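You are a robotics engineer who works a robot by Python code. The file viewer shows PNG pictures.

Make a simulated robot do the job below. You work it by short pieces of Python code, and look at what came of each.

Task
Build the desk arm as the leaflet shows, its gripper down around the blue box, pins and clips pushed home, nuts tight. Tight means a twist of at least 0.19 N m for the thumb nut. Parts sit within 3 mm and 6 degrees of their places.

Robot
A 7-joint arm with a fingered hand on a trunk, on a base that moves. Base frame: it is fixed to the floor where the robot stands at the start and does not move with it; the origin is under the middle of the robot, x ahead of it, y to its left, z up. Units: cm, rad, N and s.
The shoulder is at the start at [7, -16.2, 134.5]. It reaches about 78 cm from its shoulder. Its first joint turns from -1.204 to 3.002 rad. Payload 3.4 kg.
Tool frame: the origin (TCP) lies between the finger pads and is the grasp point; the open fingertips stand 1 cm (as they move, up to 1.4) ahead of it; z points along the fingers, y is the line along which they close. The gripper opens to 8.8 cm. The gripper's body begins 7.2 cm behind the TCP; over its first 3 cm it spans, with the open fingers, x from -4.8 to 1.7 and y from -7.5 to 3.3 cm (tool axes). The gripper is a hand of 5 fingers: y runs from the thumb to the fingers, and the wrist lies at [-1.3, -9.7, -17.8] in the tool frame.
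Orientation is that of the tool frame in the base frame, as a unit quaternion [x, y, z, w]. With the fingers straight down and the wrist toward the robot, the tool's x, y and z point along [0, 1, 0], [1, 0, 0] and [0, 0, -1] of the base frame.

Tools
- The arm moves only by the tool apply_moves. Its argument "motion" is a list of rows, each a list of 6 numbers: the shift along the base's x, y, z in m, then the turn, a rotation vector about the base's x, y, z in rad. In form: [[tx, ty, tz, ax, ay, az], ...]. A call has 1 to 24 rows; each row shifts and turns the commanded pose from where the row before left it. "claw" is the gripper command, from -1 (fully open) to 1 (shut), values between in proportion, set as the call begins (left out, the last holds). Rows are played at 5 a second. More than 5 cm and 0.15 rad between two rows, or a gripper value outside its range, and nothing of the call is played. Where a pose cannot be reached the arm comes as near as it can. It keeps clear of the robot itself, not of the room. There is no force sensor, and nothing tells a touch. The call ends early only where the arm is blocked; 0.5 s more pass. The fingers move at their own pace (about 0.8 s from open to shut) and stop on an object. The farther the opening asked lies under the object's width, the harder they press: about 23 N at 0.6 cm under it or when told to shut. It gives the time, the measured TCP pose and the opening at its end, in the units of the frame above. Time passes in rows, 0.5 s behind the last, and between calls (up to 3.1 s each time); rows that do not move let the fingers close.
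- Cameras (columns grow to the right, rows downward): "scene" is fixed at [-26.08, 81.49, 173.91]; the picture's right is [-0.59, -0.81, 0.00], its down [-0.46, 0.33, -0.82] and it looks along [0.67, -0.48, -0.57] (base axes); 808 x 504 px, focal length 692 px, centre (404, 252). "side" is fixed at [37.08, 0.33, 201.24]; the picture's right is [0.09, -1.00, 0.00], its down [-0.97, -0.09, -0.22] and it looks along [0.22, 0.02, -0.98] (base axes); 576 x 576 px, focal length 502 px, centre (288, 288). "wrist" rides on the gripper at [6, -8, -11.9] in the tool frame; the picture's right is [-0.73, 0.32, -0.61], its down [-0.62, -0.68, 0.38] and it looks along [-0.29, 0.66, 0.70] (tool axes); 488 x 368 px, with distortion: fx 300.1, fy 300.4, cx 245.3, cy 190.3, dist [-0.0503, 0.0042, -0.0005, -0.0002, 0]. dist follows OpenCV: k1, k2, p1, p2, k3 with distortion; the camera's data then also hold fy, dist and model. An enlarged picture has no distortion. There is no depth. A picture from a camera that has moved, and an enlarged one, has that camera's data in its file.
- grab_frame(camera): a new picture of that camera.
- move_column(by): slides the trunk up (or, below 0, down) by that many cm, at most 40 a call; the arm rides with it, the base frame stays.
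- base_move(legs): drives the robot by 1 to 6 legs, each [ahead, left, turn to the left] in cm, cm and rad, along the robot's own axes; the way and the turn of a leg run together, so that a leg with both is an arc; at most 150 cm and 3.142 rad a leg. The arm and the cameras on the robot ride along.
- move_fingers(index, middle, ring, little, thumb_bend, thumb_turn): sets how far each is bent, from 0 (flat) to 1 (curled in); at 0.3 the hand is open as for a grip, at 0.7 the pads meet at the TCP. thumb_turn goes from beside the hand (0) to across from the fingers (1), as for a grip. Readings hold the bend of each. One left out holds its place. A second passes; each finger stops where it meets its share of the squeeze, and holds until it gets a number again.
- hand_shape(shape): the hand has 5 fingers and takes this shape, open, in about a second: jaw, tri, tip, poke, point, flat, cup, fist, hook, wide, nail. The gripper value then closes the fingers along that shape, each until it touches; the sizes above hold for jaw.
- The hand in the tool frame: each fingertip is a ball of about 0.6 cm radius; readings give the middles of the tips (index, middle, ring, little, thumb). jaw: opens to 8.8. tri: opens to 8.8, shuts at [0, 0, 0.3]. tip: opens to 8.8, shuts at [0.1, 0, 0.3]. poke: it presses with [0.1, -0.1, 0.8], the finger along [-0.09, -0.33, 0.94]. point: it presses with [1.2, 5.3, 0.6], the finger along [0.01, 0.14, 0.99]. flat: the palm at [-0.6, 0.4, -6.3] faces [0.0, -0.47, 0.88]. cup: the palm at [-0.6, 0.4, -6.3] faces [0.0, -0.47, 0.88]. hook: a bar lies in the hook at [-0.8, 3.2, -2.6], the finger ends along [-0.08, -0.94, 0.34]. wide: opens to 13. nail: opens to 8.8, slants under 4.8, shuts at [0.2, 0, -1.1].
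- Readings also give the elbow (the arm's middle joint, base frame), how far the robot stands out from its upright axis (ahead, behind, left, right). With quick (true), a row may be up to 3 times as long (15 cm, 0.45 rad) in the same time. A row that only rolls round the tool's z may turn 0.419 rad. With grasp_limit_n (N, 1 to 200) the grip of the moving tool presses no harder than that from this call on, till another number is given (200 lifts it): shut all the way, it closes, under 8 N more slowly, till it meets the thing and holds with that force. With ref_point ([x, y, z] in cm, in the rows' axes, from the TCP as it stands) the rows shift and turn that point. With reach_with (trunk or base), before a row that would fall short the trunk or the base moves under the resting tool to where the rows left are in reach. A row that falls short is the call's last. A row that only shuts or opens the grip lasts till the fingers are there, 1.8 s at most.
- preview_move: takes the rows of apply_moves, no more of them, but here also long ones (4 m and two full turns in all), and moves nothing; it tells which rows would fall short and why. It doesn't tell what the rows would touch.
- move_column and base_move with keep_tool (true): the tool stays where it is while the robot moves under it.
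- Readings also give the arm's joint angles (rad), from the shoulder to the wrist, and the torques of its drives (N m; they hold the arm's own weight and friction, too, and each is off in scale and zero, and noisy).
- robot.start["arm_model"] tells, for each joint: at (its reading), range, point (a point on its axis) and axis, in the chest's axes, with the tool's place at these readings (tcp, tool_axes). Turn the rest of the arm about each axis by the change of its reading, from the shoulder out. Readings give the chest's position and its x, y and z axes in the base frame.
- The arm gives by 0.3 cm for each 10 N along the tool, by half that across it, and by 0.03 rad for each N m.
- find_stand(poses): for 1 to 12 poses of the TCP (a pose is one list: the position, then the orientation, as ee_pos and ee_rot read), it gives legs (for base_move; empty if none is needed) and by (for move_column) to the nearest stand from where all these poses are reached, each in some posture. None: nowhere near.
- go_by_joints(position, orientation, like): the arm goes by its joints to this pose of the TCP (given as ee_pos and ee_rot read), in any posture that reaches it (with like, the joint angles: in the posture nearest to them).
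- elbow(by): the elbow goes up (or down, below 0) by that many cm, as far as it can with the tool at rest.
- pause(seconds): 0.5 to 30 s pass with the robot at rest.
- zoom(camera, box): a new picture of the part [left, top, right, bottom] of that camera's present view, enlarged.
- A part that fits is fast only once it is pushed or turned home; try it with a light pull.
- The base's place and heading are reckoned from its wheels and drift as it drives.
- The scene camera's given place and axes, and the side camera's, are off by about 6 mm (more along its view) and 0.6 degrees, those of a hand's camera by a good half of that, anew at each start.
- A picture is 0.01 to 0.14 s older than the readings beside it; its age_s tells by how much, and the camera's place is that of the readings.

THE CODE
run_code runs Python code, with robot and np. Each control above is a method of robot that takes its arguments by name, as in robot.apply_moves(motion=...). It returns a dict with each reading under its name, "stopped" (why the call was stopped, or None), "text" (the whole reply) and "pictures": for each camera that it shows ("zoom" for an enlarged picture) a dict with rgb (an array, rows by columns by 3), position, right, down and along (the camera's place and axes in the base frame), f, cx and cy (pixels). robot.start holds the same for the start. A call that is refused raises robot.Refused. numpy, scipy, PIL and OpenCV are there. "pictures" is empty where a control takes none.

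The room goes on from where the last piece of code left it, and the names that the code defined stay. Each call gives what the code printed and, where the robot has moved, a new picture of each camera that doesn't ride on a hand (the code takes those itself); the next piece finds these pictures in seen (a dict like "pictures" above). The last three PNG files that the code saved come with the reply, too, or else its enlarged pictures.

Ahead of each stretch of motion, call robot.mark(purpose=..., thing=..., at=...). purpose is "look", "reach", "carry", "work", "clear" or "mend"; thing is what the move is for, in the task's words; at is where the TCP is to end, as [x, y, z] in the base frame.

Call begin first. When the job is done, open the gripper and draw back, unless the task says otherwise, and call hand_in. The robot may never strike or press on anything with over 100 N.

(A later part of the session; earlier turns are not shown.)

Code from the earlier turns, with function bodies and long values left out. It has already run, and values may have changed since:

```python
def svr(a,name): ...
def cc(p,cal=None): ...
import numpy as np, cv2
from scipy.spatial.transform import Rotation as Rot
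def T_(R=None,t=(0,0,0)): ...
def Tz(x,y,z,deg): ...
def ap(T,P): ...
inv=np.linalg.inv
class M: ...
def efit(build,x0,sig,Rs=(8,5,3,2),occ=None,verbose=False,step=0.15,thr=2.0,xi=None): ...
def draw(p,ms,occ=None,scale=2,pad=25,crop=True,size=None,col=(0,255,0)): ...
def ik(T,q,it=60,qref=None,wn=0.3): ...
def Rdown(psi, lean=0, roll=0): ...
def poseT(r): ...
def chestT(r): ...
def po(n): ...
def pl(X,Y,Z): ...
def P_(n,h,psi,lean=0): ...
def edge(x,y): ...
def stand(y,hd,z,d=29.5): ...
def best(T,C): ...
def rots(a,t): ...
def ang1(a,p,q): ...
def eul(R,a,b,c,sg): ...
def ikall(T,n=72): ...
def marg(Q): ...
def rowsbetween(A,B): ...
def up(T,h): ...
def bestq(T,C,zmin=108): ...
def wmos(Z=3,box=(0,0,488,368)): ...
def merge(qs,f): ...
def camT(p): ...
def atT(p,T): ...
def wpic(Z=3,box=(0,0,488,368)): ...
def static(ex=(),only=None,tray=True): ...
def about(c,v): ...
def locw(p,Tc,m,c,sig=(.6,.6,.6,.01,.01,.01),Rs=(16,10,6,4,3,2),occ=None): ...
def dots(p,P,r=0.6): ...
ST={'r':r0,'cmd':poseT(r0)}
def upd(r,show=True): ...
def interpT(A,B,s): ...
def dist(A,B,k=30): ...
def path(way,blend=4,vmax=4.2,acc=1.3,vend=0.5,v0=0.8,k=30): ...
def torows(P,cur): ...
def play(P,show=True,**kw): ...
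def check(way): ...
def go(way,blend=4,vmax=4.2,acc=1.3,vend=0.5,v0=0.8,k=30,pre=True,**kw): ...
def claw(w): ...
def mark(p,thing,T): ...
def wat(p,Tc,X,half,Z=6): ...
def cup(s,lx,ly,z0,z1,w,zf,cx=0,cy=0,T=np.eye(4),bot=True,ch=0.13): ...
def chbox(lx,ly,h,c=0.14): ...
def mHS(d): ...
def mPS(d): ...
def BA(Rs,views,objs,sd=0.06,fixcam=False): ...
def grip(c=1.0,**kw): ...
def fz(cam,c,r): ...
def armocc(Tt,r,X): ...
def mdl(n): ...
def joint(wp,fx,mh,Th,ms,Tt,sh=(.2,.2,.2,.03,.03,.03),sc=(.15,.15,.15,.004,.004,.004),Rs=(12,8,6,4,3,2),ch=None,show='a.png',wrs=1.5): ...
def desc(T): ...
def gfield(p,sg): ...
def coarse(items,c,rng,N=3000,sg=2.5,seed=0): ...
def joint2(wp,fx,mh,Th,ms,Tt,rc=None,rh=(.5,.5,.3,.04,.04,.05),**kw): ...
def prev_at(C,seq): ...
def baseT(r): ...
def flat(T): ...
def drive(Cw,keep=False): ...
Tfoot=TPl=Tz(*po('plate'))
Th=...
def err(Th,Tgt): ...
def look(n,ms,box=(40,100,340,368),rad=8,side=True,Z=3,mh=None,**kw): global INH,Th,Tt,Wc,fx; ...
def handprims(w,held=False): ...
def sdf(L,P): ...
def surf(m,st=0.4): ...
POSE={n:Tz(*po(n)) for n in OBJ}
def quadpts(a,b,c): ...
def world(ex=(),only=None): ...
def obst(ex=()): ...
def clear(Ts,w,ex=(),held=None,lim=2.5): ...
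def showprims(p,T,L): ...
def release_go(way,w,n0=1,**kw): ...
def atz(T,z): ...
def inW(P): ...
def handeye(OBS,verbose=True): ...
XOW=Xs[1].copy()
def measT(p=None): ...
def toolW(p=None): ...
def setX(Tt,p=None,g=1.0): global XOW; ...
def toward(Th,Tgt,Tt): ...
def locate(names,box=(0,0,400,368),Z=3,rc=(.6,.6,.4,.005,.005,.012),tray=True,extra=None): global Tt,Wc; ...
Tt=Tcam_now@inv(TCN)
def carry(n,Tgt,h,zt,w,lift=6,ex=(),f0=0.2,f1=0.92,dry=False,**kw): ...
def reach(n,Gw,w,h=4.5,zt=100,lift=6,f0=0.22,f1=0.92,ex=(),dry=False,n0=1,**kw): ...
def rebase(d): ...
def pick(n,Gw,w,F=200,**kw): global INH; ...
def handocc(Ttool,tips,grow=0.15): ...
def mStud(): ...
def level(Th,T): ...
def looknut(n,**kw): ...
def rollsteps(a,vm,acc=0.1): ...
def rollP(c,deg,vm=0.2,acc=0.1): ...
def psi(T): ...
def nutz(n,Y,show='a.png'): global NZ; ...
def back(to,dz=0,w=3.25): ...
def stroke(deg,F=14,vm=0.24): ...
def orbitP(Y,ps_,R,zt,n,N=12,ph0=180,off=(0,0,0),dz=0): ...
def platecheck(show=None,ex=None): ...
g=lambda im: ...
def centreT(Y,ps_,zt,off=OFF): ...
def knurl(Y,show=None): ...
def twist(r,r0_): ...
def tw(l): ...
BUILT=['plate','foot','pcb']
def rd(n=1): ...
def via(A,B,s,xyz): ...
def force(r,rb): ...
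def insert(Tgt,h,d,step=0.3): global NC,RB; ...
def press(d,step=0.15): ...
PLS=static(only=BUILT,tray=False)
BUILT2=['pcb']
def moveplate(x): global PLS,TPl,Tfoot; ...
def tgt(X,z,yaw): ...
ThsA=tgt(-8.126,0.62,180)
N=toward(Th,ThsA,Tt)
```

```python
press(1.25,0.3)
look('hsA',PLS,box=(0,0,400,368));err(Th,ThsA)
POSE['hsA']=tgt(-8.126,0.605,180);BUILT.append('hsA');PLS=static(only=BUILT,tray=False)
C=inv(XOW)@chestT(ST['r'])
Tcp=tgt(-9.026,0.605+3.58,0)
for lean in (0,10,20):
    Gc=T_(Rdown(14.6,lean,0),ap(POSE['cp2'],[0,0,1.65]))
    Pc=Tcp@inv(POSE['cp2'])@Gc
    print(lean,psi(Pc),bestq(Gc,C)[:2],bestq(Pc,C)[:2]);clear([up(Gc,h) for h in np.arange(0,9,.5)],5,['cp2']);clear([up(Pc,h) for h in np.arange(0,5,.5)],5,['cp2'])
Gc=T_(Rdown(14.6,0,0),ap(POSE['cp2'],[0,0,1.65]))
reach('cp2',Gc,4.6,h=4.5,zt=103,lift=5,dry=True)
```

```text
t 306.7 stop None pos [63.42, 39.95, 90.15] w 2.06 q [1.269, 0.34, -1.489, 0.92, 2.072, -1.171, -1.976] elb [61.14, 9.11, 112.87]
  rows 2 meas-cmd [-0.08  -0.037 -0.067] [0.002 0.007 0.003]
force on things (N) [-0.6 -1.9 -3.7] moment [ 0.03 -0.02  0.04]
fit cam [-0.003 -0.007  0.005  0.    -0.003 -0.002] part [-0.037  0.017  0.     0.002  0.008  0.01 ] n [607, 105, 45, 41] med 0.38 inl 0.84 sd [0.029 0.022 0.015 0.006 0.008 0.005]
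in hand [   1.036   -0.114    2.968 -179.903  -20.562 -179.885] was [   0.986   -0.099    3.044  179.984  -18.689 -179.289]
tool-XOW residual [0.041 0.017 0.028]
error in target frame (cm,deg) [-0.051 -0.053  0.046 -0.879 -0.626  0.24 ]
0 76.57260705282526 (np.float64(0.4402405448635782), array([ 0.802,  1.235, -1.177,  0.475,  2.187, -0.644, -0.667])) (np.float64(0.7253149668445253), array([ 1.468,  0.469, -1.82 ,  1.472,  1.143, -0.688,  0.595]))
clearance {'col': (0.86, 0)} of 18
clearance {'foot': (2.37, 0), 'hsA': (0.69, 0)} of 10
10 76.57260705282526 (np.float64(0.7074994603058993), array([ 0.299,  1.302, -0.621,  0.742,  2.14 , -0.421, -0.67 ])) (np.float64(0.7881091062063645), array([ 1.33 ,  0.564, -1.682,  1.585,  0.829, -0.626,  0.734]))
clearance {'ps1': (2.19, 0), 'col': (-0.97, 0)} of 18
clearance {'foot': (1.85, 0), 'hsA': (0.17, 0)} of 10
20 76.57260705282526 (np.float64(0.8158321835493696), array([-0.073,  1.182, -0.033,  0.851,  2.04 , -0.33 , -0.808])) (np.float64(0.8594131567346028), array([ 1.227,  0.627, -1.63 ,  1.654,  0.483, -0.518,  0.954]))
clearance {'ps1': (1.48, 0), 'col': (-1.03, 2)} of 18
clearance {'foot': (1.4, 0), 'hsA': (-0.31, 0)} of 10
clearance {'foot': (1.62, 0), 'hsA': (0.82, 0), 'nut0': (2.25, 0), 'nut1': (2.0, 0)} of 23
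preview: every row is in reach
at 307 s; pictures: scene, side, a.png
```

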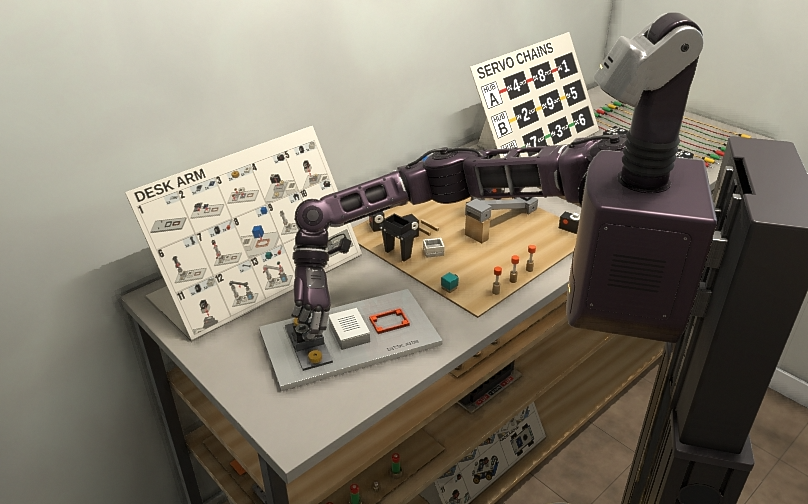

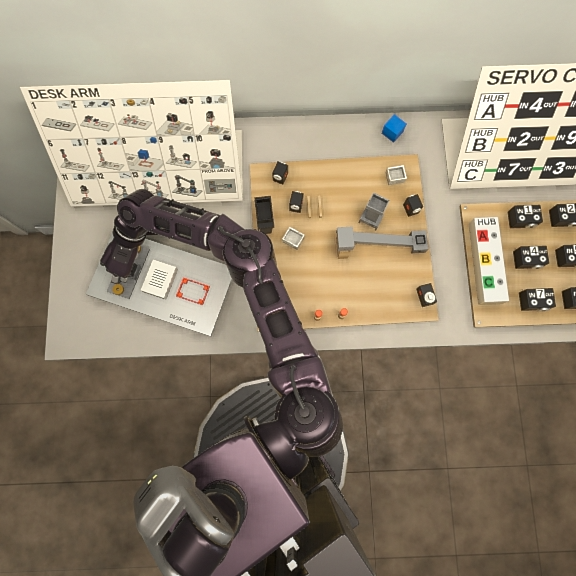

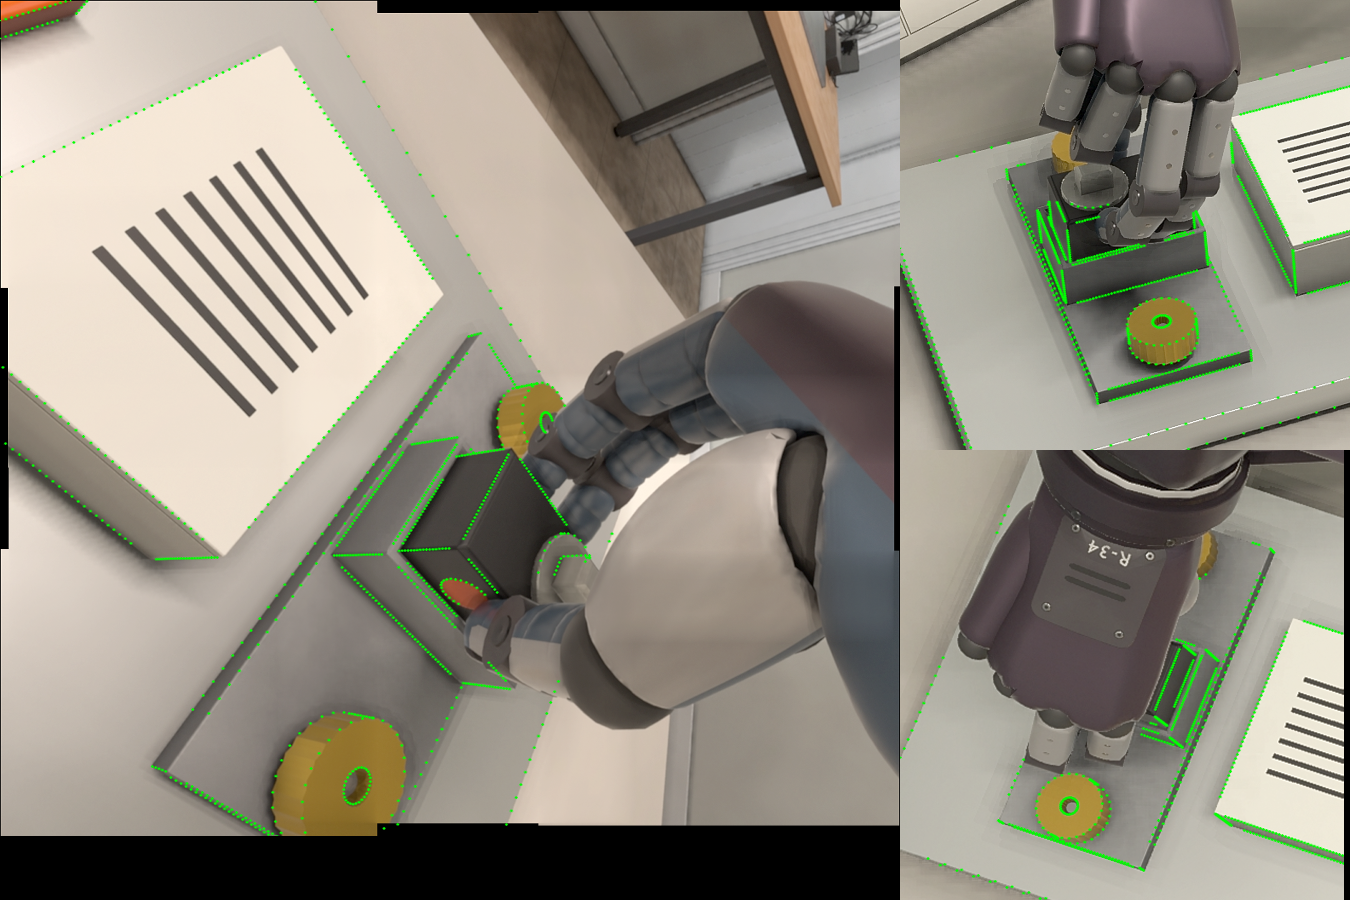

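```python
for n,ps,w in (('cp2',14.6,5),('cp1',-24.9,5),('cp1',65.1,5.6)):
  for lean,roll in ((0,0),(0,8),(0,-8),(-5,0),(-5,8),(0,14)):
    Gc=T_(Rdown(ps,lean,roll),ap(POSE[n],[0,0,1.65]))
    Pc=Tcp@inv(POSE[n])@Gc
    if n=='cp1' and ps<0: Pc=Tcp@Tz(0,0,0,180)@inv(POSE[n])@Gc
    print(n,ps,lean,roll,round(psi(Pc)),round(bestq(Gc,C)[0],2),round(bestq(Pc,C)[0],2),end=' ');clear([up(Gc,h) for h in np.arange(0,9,.5)],w,[n])
print(handprims(5))
```

```text
cp2 14.6 0 0 77 0.44 0.73 clearance {'col': (0.86, 0)} of 18
cp2 14.6 0 8 77 -1 0.75 clearance {'col': (1.99, 0)} of 18
cp2 14.6 0 -8 77 0.7 0.66 clearance {'col': (-0.31, 0)} of 18
cp2 14.6 -5 0 77 -1 0.66 clearance {'col': (1.86, 0)} of 18
cp2 14.6 -5 8 77 -1 0.72 clearance {} of 18
cp2 14.6 0 14 77 -1 0.79 clearance {} of 18
cp1 -24.9 0 0 77 0.11 0.73 clearance {'ps3': (2.49, 1)} of 18
cp1 -24.9 0 8 77 0.19 0.75 clearance {} of 18
cp1 -24.9 0 -8 77 0.07 0.66 clearance {'ps3': (2.37, 0), 'gr': (2.23, 0)} of 18
cp1 -24.9 -5 0 77 0.18 0.66 clearance {'ps3': (2.28, 0)} of 18
cp1 -24.9 -5 8 77 0.25 0.72 clearance {'ps3': (2.48, 1)} of 18
cp1 -24.9 0 14 77 0.22 0.79 clearance {} of 18
cp1 65.1 0 0 -13 0.77 0.17 clearance {'ps3': (2.44, 0), 'gr': (-0.2, 2)} of 18
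cp1 65.1 0 8 -13 0.85 0.18 clearance {'ps3': (1.86, 0), 'fa': (2.46, 0), 'gr': (0.07, 6)} of 18
cp1 65.1 0 -8 -13 0.66 0.09 clearance {'gr': (-0.35, 2)} of 18
cp1 65.1 -5 0 -13 0.78 0.2 clearance {'ps3': (2.25, 0), 'gr': (-0.37, 4)} of 18
cp1 65.1 -5 8 -13 0.83 0.23 clearance {'ps3': (1.72, 0), 'gr': (-0.13, 2)} of 18
cp1 65.1 0 14 -13 0.75 0.21 clearance {'ps3': (1.47, 0), 'fa': (1.9, 0), 'gr': (0.14, 8)} of 18
[('c', array([0.7 , 3.1 , 0.35]), array([0.7 , 3.1 , 0.35]), 0.62), ('c', array([ 0.7  ,  3.35 , -0.475]), array([ 0.7,  3.6, -1.3]), 0.68), ('c', array([ 0.7,  3.6, -1.3]), array([ 1. ,  3.4, -3.6]), 0.78), ('c', array([ 1. ,  3.4, -3.6]), array([ 1. ,  2.3, -7.6]), 0.9), ('c', array([-0.7 ,  3.1 ,  0.35]), array([-0.7 ,  3.1 ,  0.35]), 0.62), ('c', array([-0.7  ,  3.49 , -0.475]), array([-0.7 ,  3.88, -1.3 ]), 0.68), ('c', array([-0.7 ,  3.88, -1.3 ]), array([-0.9,  4.1, -3.6]), 0.78), ('c', array([-0.9,  4.1, -3.6]), array([-0.9 ,  2.65, -7.6 ]), 0.9), ('c', array([ 0.  , -3.1 ,  0.35]), array([ 0.  , -3.55, -1.4 ]), 0.75), ('c', array([ 0.  , -3.55, -1.4 ]), array([ 0.   , -3.005, -4.3  ]), 0.9), ('c', array([ 0.   , -3.005, -4.3  ]), array([ 0. , -2.8, -8. ]), 1.5), ('c', array([-2.4,  2.3, -7.4]), array([-2.3,  1.9, -3.2]), 0.85), ('c', array([-2.3,  1.9, -3.2]), array([-2.1, -0.4, -3.6]), 0.75), ('c', array([-3.9,  1.2, -7.4]), array([-3.6,  1.4, -3.8]), 0.8), ('c', array([-3.6,  1.4, -3.8]), array([-3.1, -0.6, -4.2]), 0.7), ('c', array([ 0.3,  1.6, -8.4]), array([ -0.19,  -4.6 , -11.2 ]), 1.65), ('c', array([-1.5,  1.6, -8.4]), array([ -1.45,  -4.6 , -11.2 ]), 1.65), ('c', array([-3.3,  1.6, -8.4]), array([ -2.71,  -4.6 , -11.2 ]), 1.65), ('y', array([ -1.265,  -5.296, -11.955]), array([ -1.265,  -9.682, -17.79 ]), 3.9), ('c', array([ -1.265,  -9.682, -17.79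 ]), array([ -1.265,  -9.682, -17.79 ]), 4.8), ('c', array([  6.009,  -8.295, -12.377]), array([  6.009,  -8.295, -12.377]), 2.0), ('c', array([  6.009,  -8.295, -12.377]), array([  1. ,  -7.5, -14.8]), 1.2)]
at 307 s; pictures: none, as the robot has not moved
```

```python
Gc=T_(Rdown(14.6,0,2),ap(POSE['cp2'],[0,0,1.8]))
clear([up(Gc,h) for h in np.arange(0,9,.5)],5,['cp2']);print(bestq(Gc,C)[:2])
reach('cp2',Gc,5.0,h=4.5,zt=103,lift=5,n0=2)
locate(['cp2','ps1','box','col'])
```

```text
clearance {'col': (1.29, 0)} of 18
(-1, None)
clearance {'foot': (1.74, 0), 'hsA': (1.0, 0), 'nut0': (2.18, 0), 'nut1': (1.92, 0)} of 23
preview: every row is in reach
t 314.1 stop None pos [92.33, -21.84, 91.61] w 4.94 q [1.147, 1.384, -1.651, 0.695, 2.293, -0.613, -0.543] elb [58.53, -21.85, 118.11]
  rows 25 meas-cmd [-0.031 -0.087 -0.25 ] [ 0.    -0.002 -0.002]
fit cam [ 0.026 -0.01  -0.044 -0.001 -0.002  0.   ] part [0. 0. 0. 0. 0. 0.] n [382] med 0.25 inl 0.96 sd [0. 0. 0. 0. 0. 0.]
tool [ 92.739 -21.324  91.701 179.93   -2.214 104.472] resid [ 0.046 -0.04  -0.068  0.151  0.112 -0.005]
at 314 s; pictures: scene, side, a.png
```

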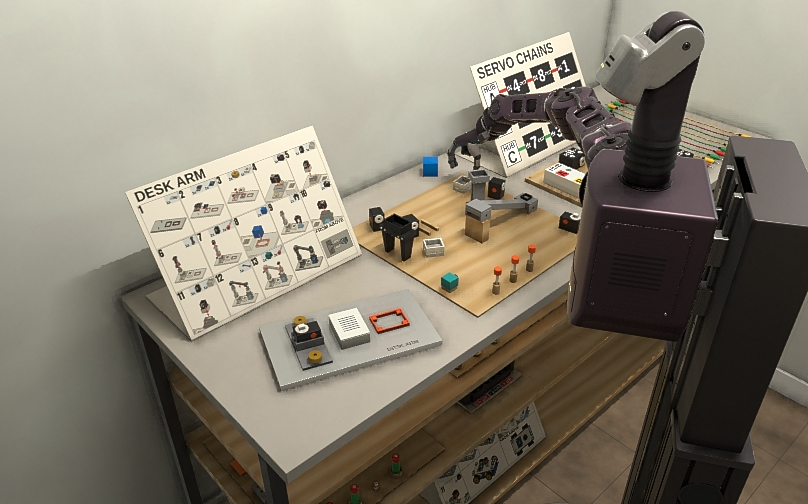

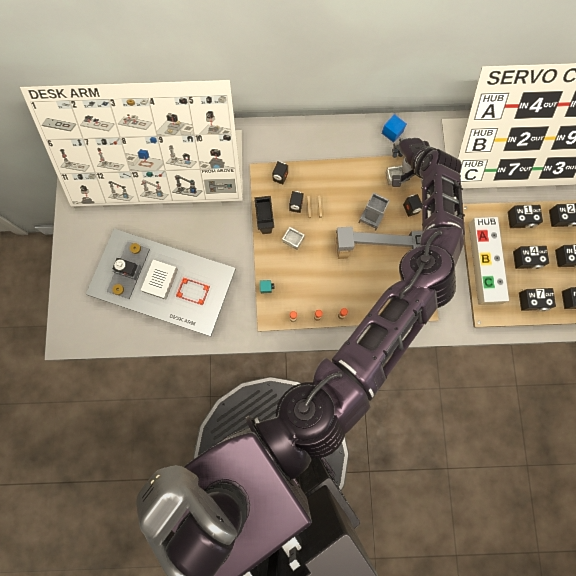

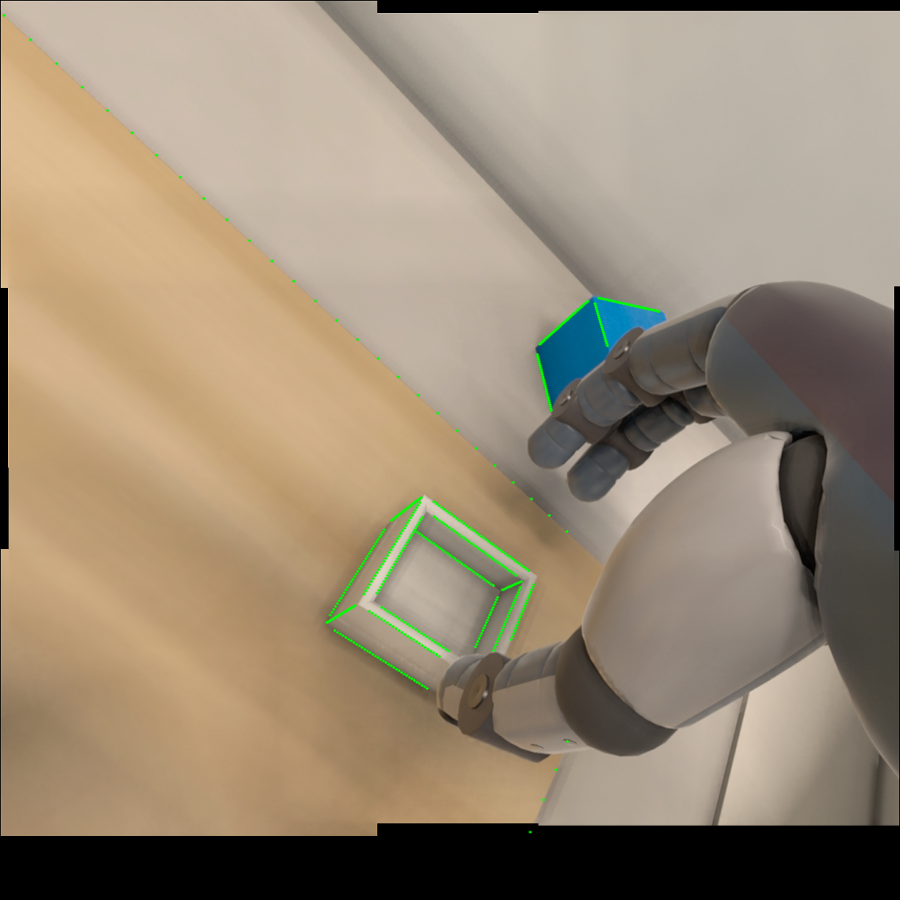

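```python
N=toward(Tt,Gc,Tt);print(check([N]))
p=fz('scene',ap(POSE['col'],[3,0,12]),12);svr(p['rgb'],'a.png')
p=fz('side',ap(POSE['col'],[3,0,12]),12);svr(p['rgb'],'b.png')
p=fz('scene',ap(POSE['hsA'],[0,0,3]),5);q=fz('side',ap(POSE['hsA'],[0,0,3]),5)
svr(np.hstack([draw(cc(a),PLS,crop=False,size=700) for a in (p,q)]),'c.png')
```

```text
preview: every row is in reach
True
at 314 s; pictures: scene, side, a.png, b.png, c.png
```

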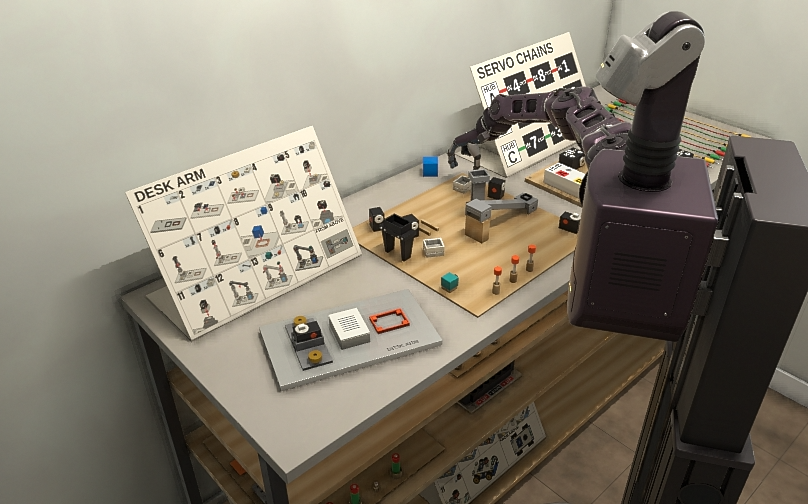

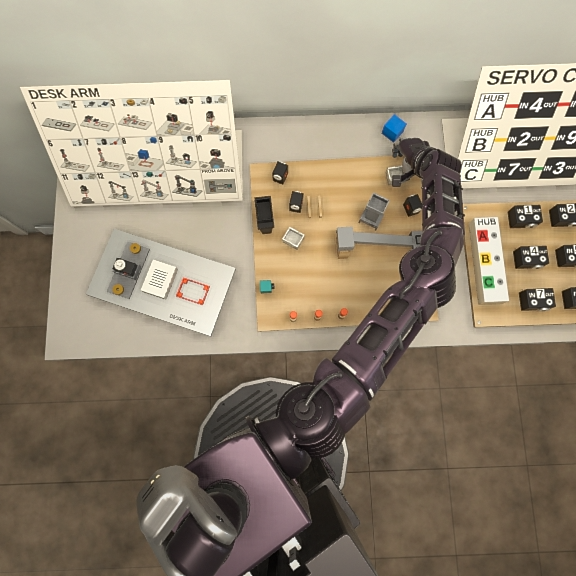

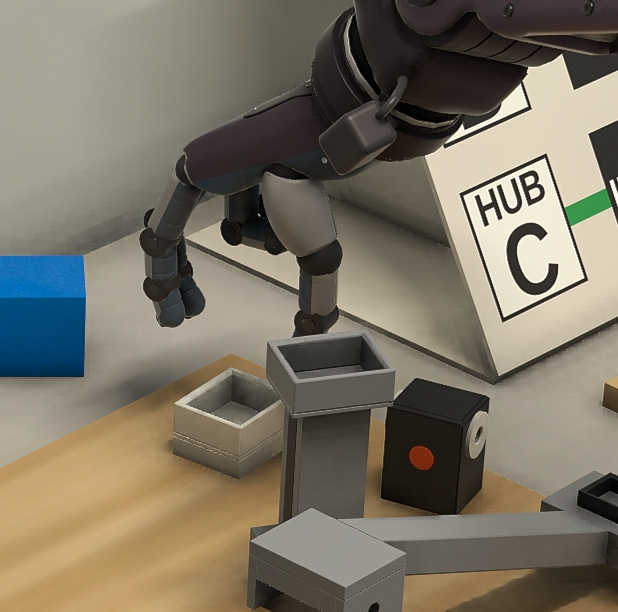

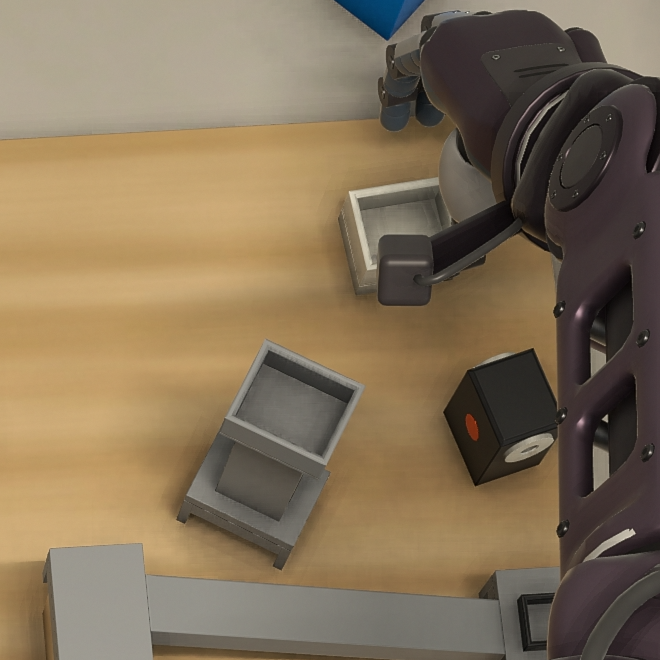

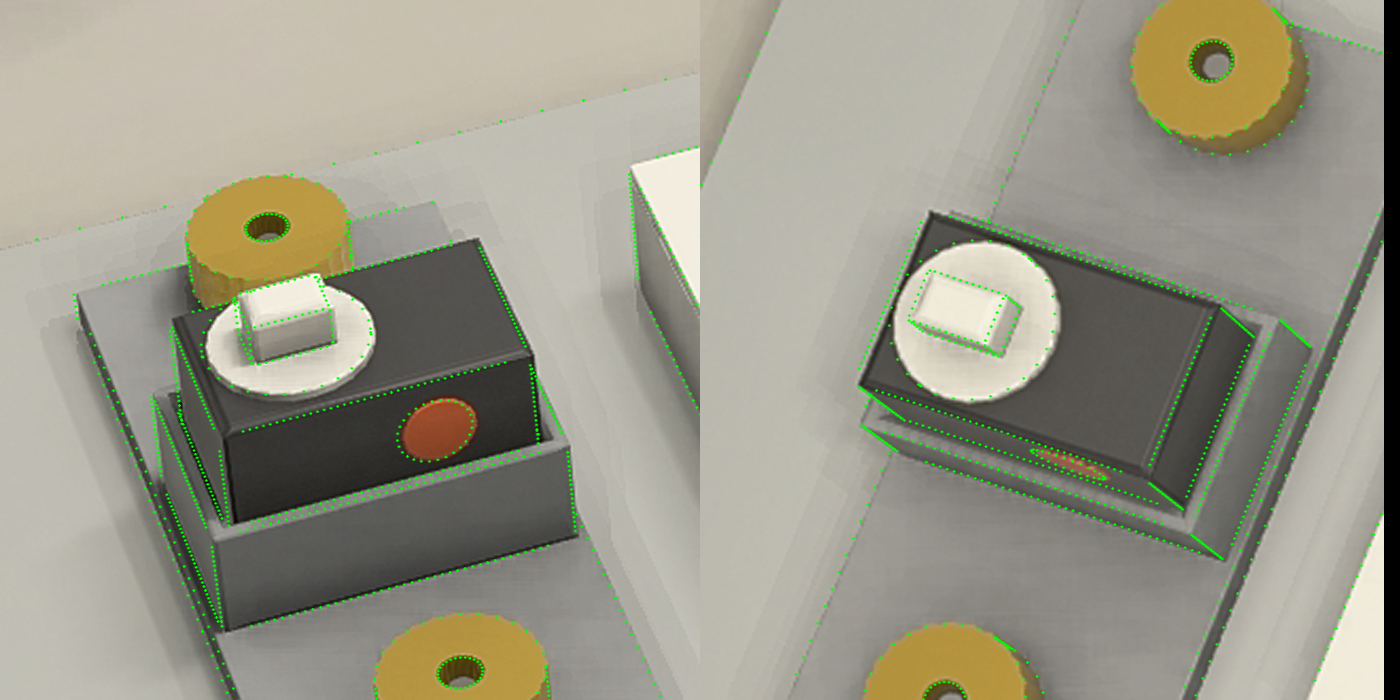

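```python
def D6(x): return T_(Rot.from_euler('xyz',x[3:6],degrees=True).as_matrix(),x[:3])
def refit(n,sig=(.2,.2,.1,1,1,3),rad=6,show='c.png',store=True,cen=(0,0,2),Rs=(8,5,3,2),m=None):
    T0=POSE[n];ps=[cc(fz(k,ap(T0,cen),rad)) for k in ('scene','side')]
    o=M().add(armocc(toolW(),ST['r'],XOW)).add(world(only=[b for b in BUILT+BUILT2 if b!=n]));m=m or mdl(n)
    b=lambda x:[(p,m.moved(T0@D6(x)),o) for p in ps]
    x,i=efit(b,np.zeros(6),sig,Rs=Rs);T=T0@D6(x);print(n,'shift',x,'sd',i['sd'],i['n'],round(i['inl'],2),'in plate',desc(inv(TPl)@T))
    if show: svr(np.hstack([draw(p,mm,occ=oo,crop=False,size=700) for p,mm,oo in b(x)]),show)
    if store: POSE[n]=T
    return T
refit('hsA',sig=(.2,.2,.02,.2,.2,3));PLS=static(only=BUILT,tray=False)
Tcp=POSE['hsA']@Tz(0.9,0,3.58,180)
pick('cp2',Gc,5.0)
look('cp2',static(only=['box','ps1']),box=(0,0,400,368))
carry('cp2',Tcp,2.0,103,3.5,lift=7,dry=True)
```

```text
hsA shift [-0.059  0.004  0.002  0.006  0.019  0.357] sd [0.011 0.012 0.01  0.179 0.174 0.232] [231, 239] 0.88 in plate [  -8.067   -0.004    0.607    0.006    0.019 -179.643]
preview: every row is in reach
t 315.4 stop None pos [92.31, -21.69, 87.33] w 4.94 q [0.965, 1.267, -1.56, 0.517, 2.487, -0.604, -0.726] elb [59.66, -19.33, 114.93]
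  rows 4 meas-cmd [-0.011 -0.097 -0.357] [ 0.004 -0.003  0.002]
t 316.9 stop None pos [92.33, -21.64, 87.34] w 2.8 q [0.967, 1.267, -1.56, 0.517, 2.485, -0.602, -0.724] elb [59.78, -18.87, 114.98]
  tips [[0.66, 1.98, 0.31], [-0.79, 1.96, 0.27], [-2.12, -0.69, -4.95], [-3.03, -0.77, -5.49], [0.02, -2.1, 0.17]]
fit cam [-0.143  0.037  0.036  0.002 -0.003 -0.003] part [ 0.081 -0.048 -0.044 -0.012  0.001 -0.006] n [104, 189, 217, 120] med 0.29 inl 0.87 sd [0.043 0.012 0.049 0.004 0.005 0.004]
in hand [  -0.199   -0.084    1.652 -176.634    0.575  -88.123] was [  -0.063    0.       1.799 -178.      -0.001  -89.981]
tool-XOW residual [ 0.128  0.04  -0.115]
clearance {'col': (2.49, 0), 'hsA': (1.32, 21)} of 22
preview: every row is in reach
at 317 s; pictures: scene, side, c.png, a.png
```

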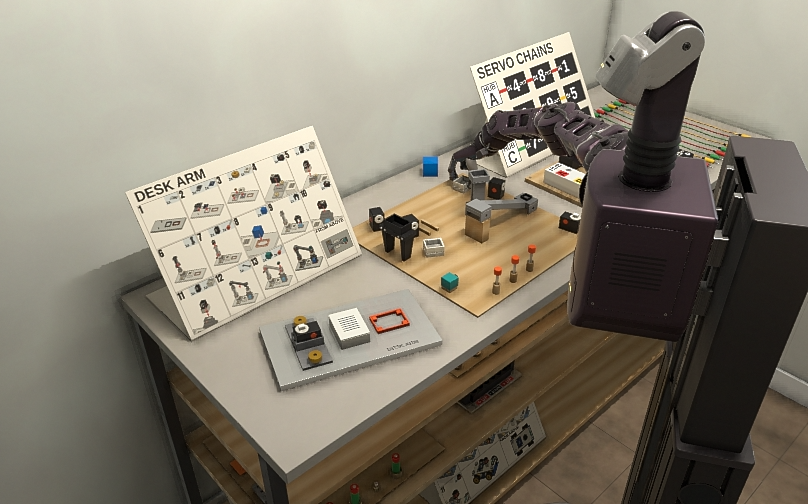

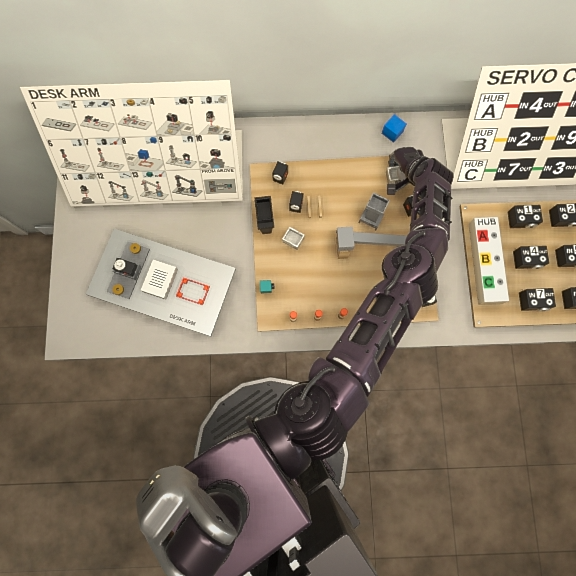

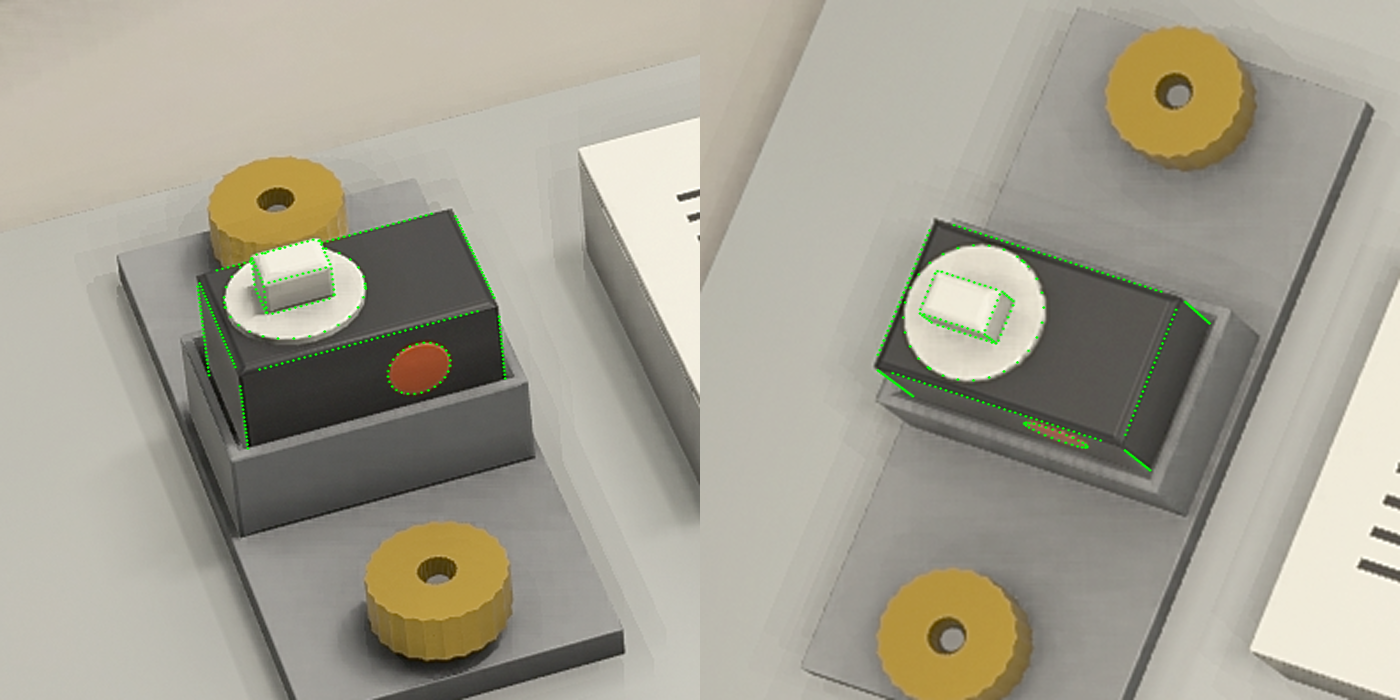

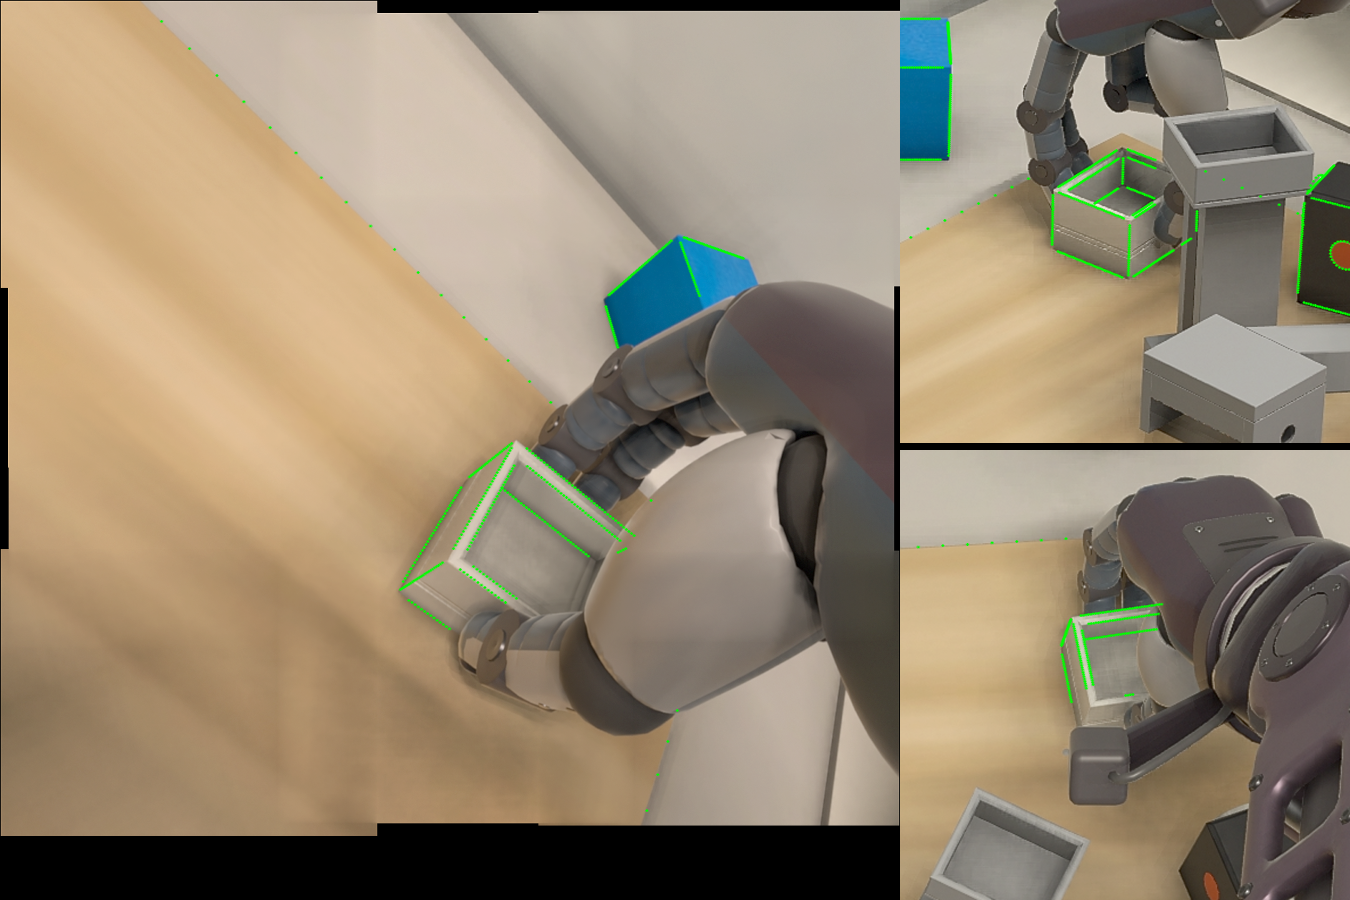

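```python
carry('cp2',Tcp,1.8,103,3.5,lift=7)
look('cp2',PLS,box=(0,0,400,368));err(Th,Tcp)
```

```text
clearance {'col': (2.49, 0), 'hsA': (1.12, 21)} of 22
preview: every row is in reach
t 322.3 stop None pos [63.86, 40.87, 93.77] w 2.61 q [1.339, 0.503, -1.562, 1.461, 1.192, -0.805, 0.398] elb [63.2, 4.53, 115.27]
  rows 22 meas-cmd [ 0.098 -0.179 -0.273] [ 0.001 -0.003 -0.004]
fit cam [-0.009 -0.006 -0.02   0.001 -0.003 -0.001] part [ 0.008  0.007 -0.003 -0.003  0.004  0.001] n [654, 187, 215, 96] med 0.43 inl 0.82 sd [0.011 0.012 0.018 0.004 0.003 0.003]
in hand [  -0.229   -0.039    1.707 -176.172    0.158  -89.112] was [  -0.199   -0.084    1.652 -176.634    0.575  -88.123]
tool-XOW residual [-0.005  0.081 -0.088]
error in target frame (cm,deg) [-0.049  0.139  1.467  0.613  0.825  0.699]
at 322 s; pictures: scene, side, a.png
```

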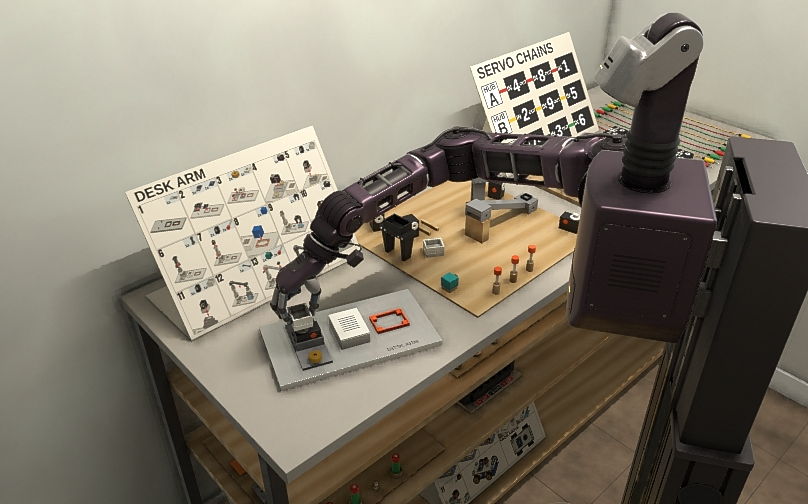

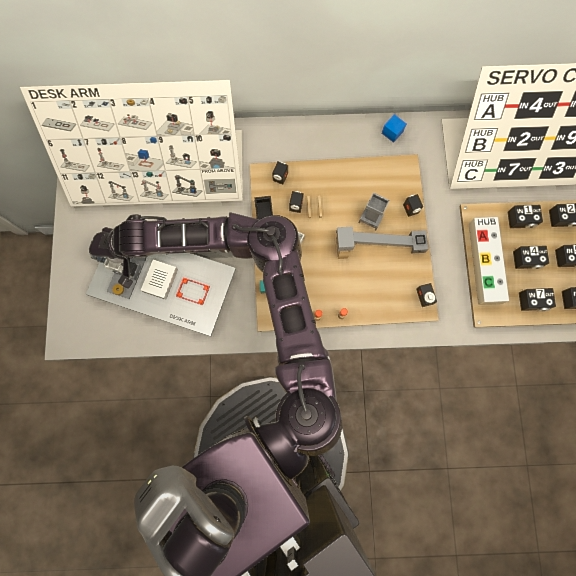

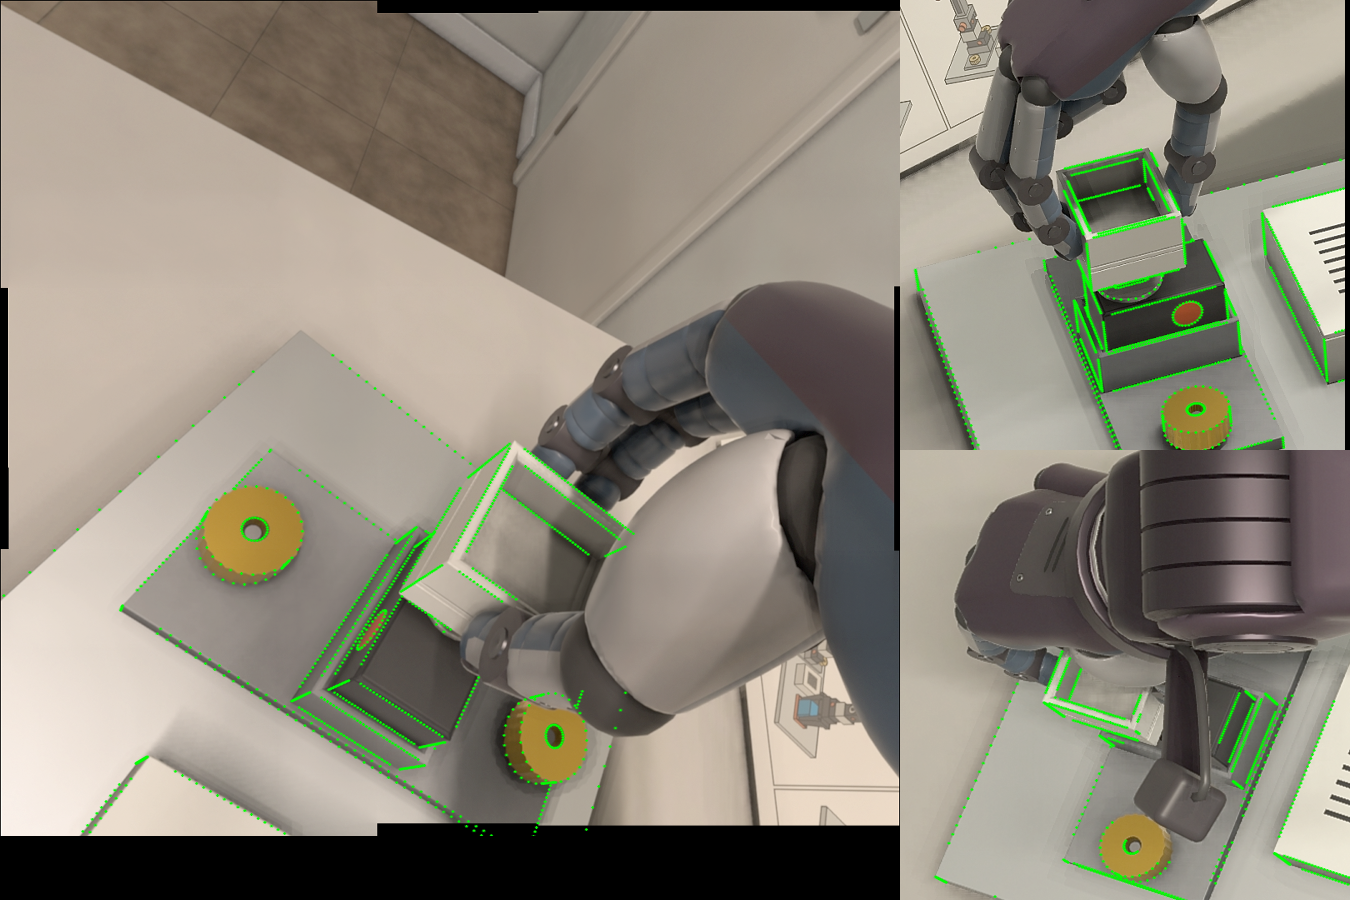

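```python
mark('work','coupler',toward(Th,Tcp,Tt))
insert(Tcp,0.95,0.1,step=0.25)
look('cp2',PLS,box=(0,0,400,368));err(Th,Tcp)
```

```text
t 324.0 stop None pos [63.66, 40.95, 92.5] w 2.6 q [1.316, 0.487, -1.566, 1.436, 1.185, -0.796, 0.401] elb [62.99, 5.37, 114.52]
  rows 7 meas-cmd [ 0.021 -0.105  0.022] [ 0.004 -0.001 -0.002]
force on things (N) [-1.6  0.8 -3.9] moment [-0.13 -0.06 -0.02]
fit cam [-0.017 -0.004 -0.036  0.003 -0.004 -0.001] part [ 0.    -0.02   0.016 -0.012  0.009  0.001] n [588, 184, 215, 84] med 0.40 inl 0.82 sd [0.01  0.012 0.018 0.004 0.003 0.003]
in hand [  -0.282   -0.041    1.673 -174.714    0.131  -89.058] was [  -0.229   -0.039    1.707 -176.172    0.158  -89.112]
tool-XOW residual [-0.045  0.086 -0.085]
error in target frame (cm,deg) [ 0.021 -0.092  0.145  1.518  0.056  0.163]
at 324 s; pictures: scene, side, a.png
```

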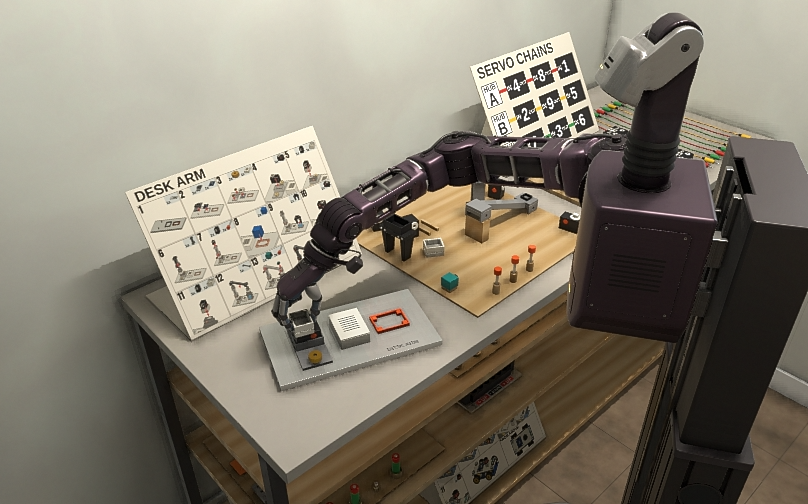

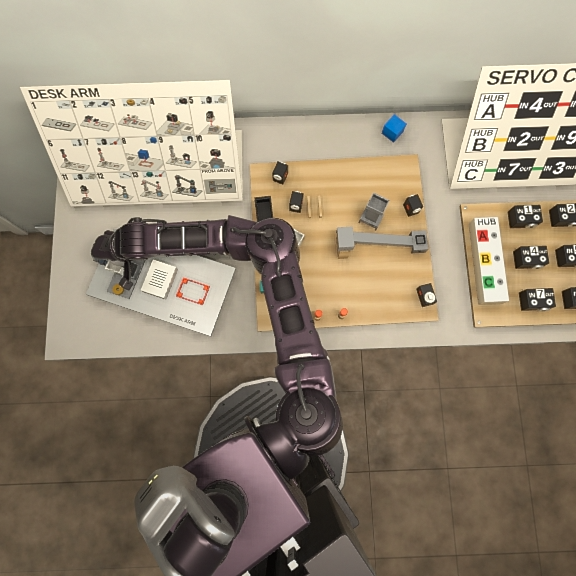

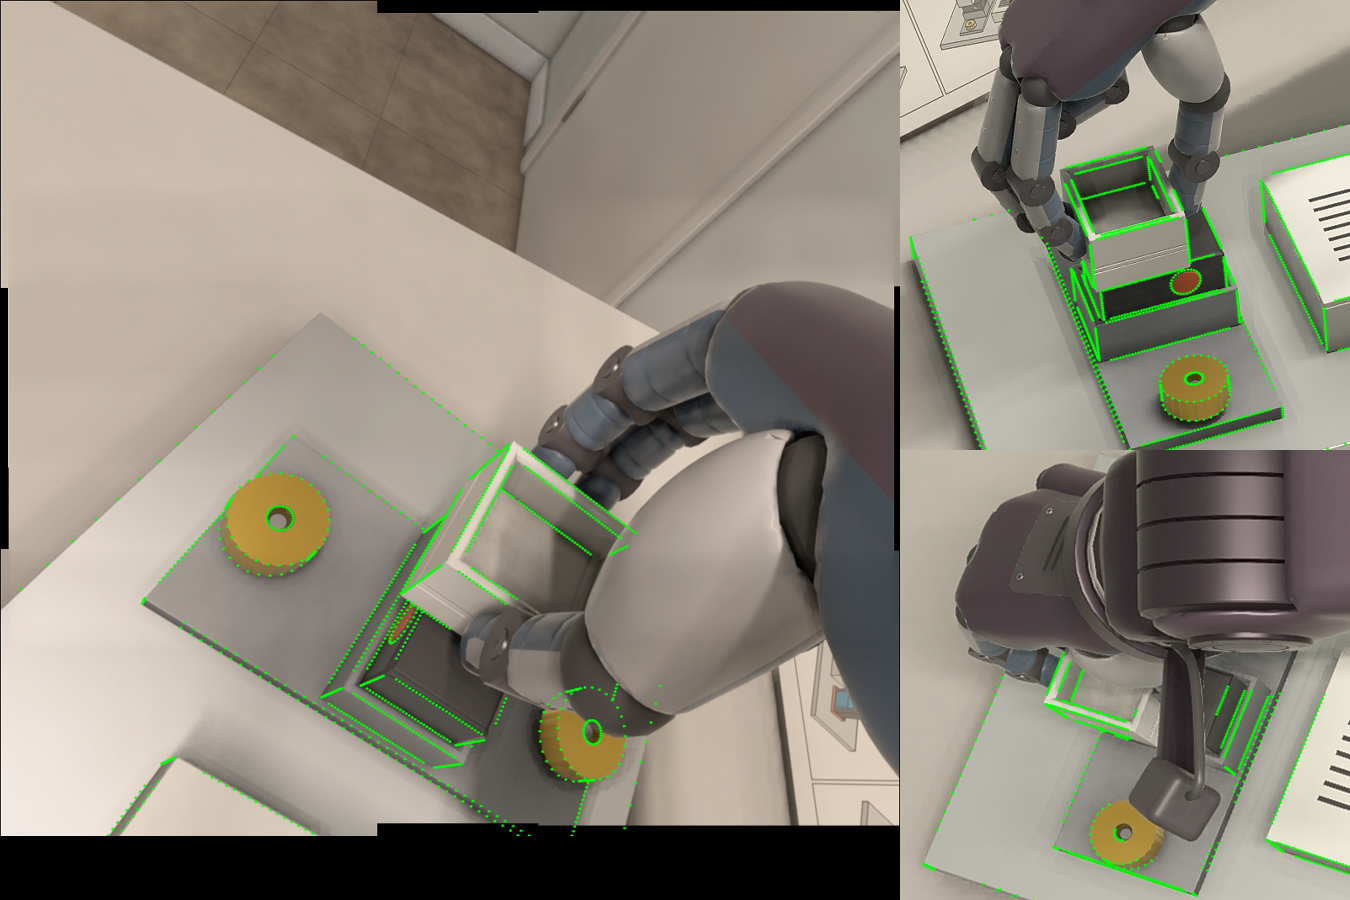

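```python
press(0.7)
look('cp2',PLS,box=(0,0,400,368));err(Th,Tcp)
```

```text
t 325.1 stop None pos [63.61, 40.98, 92.32] w 2.59 q [1.311, 0.483, -1.564, 1.429, 1.178, -0.792, 0.401] elb [62.71, 5.1, 114.26]
  rows 5 meas-cmd [-0.029 -0.075  0.442] [ 0.007 -0.006 -0.002]
force on things (N) [ -3.1   2.3 -11.8] moment [-0.15 -0.11 -0.01]
fit cam [-0.008  0.003 -0.053  0.001 -0.003 -0.002] part [-0.005  0.001  0.016  0.001  0.007  0.004] n [587, 189, 219, 95] med 0.41 inl 0.81 sd [0.01  0.011 0.017 0.004 0.003 0.003]
in hand [  -0.302   -0.035    1.628 -175.517    0.424  -90.037] was [  -0.282   -0.041    1.673 -174.714    0.131  -89.058]
tool-XOW residual [-0.096  0.056 -0.011]
error in target frame (cm,deg) [-0.023 -0.053  0.044  0.792  0.099  1.06 ]
at 325 s; pictures: scene, side, a.png
```

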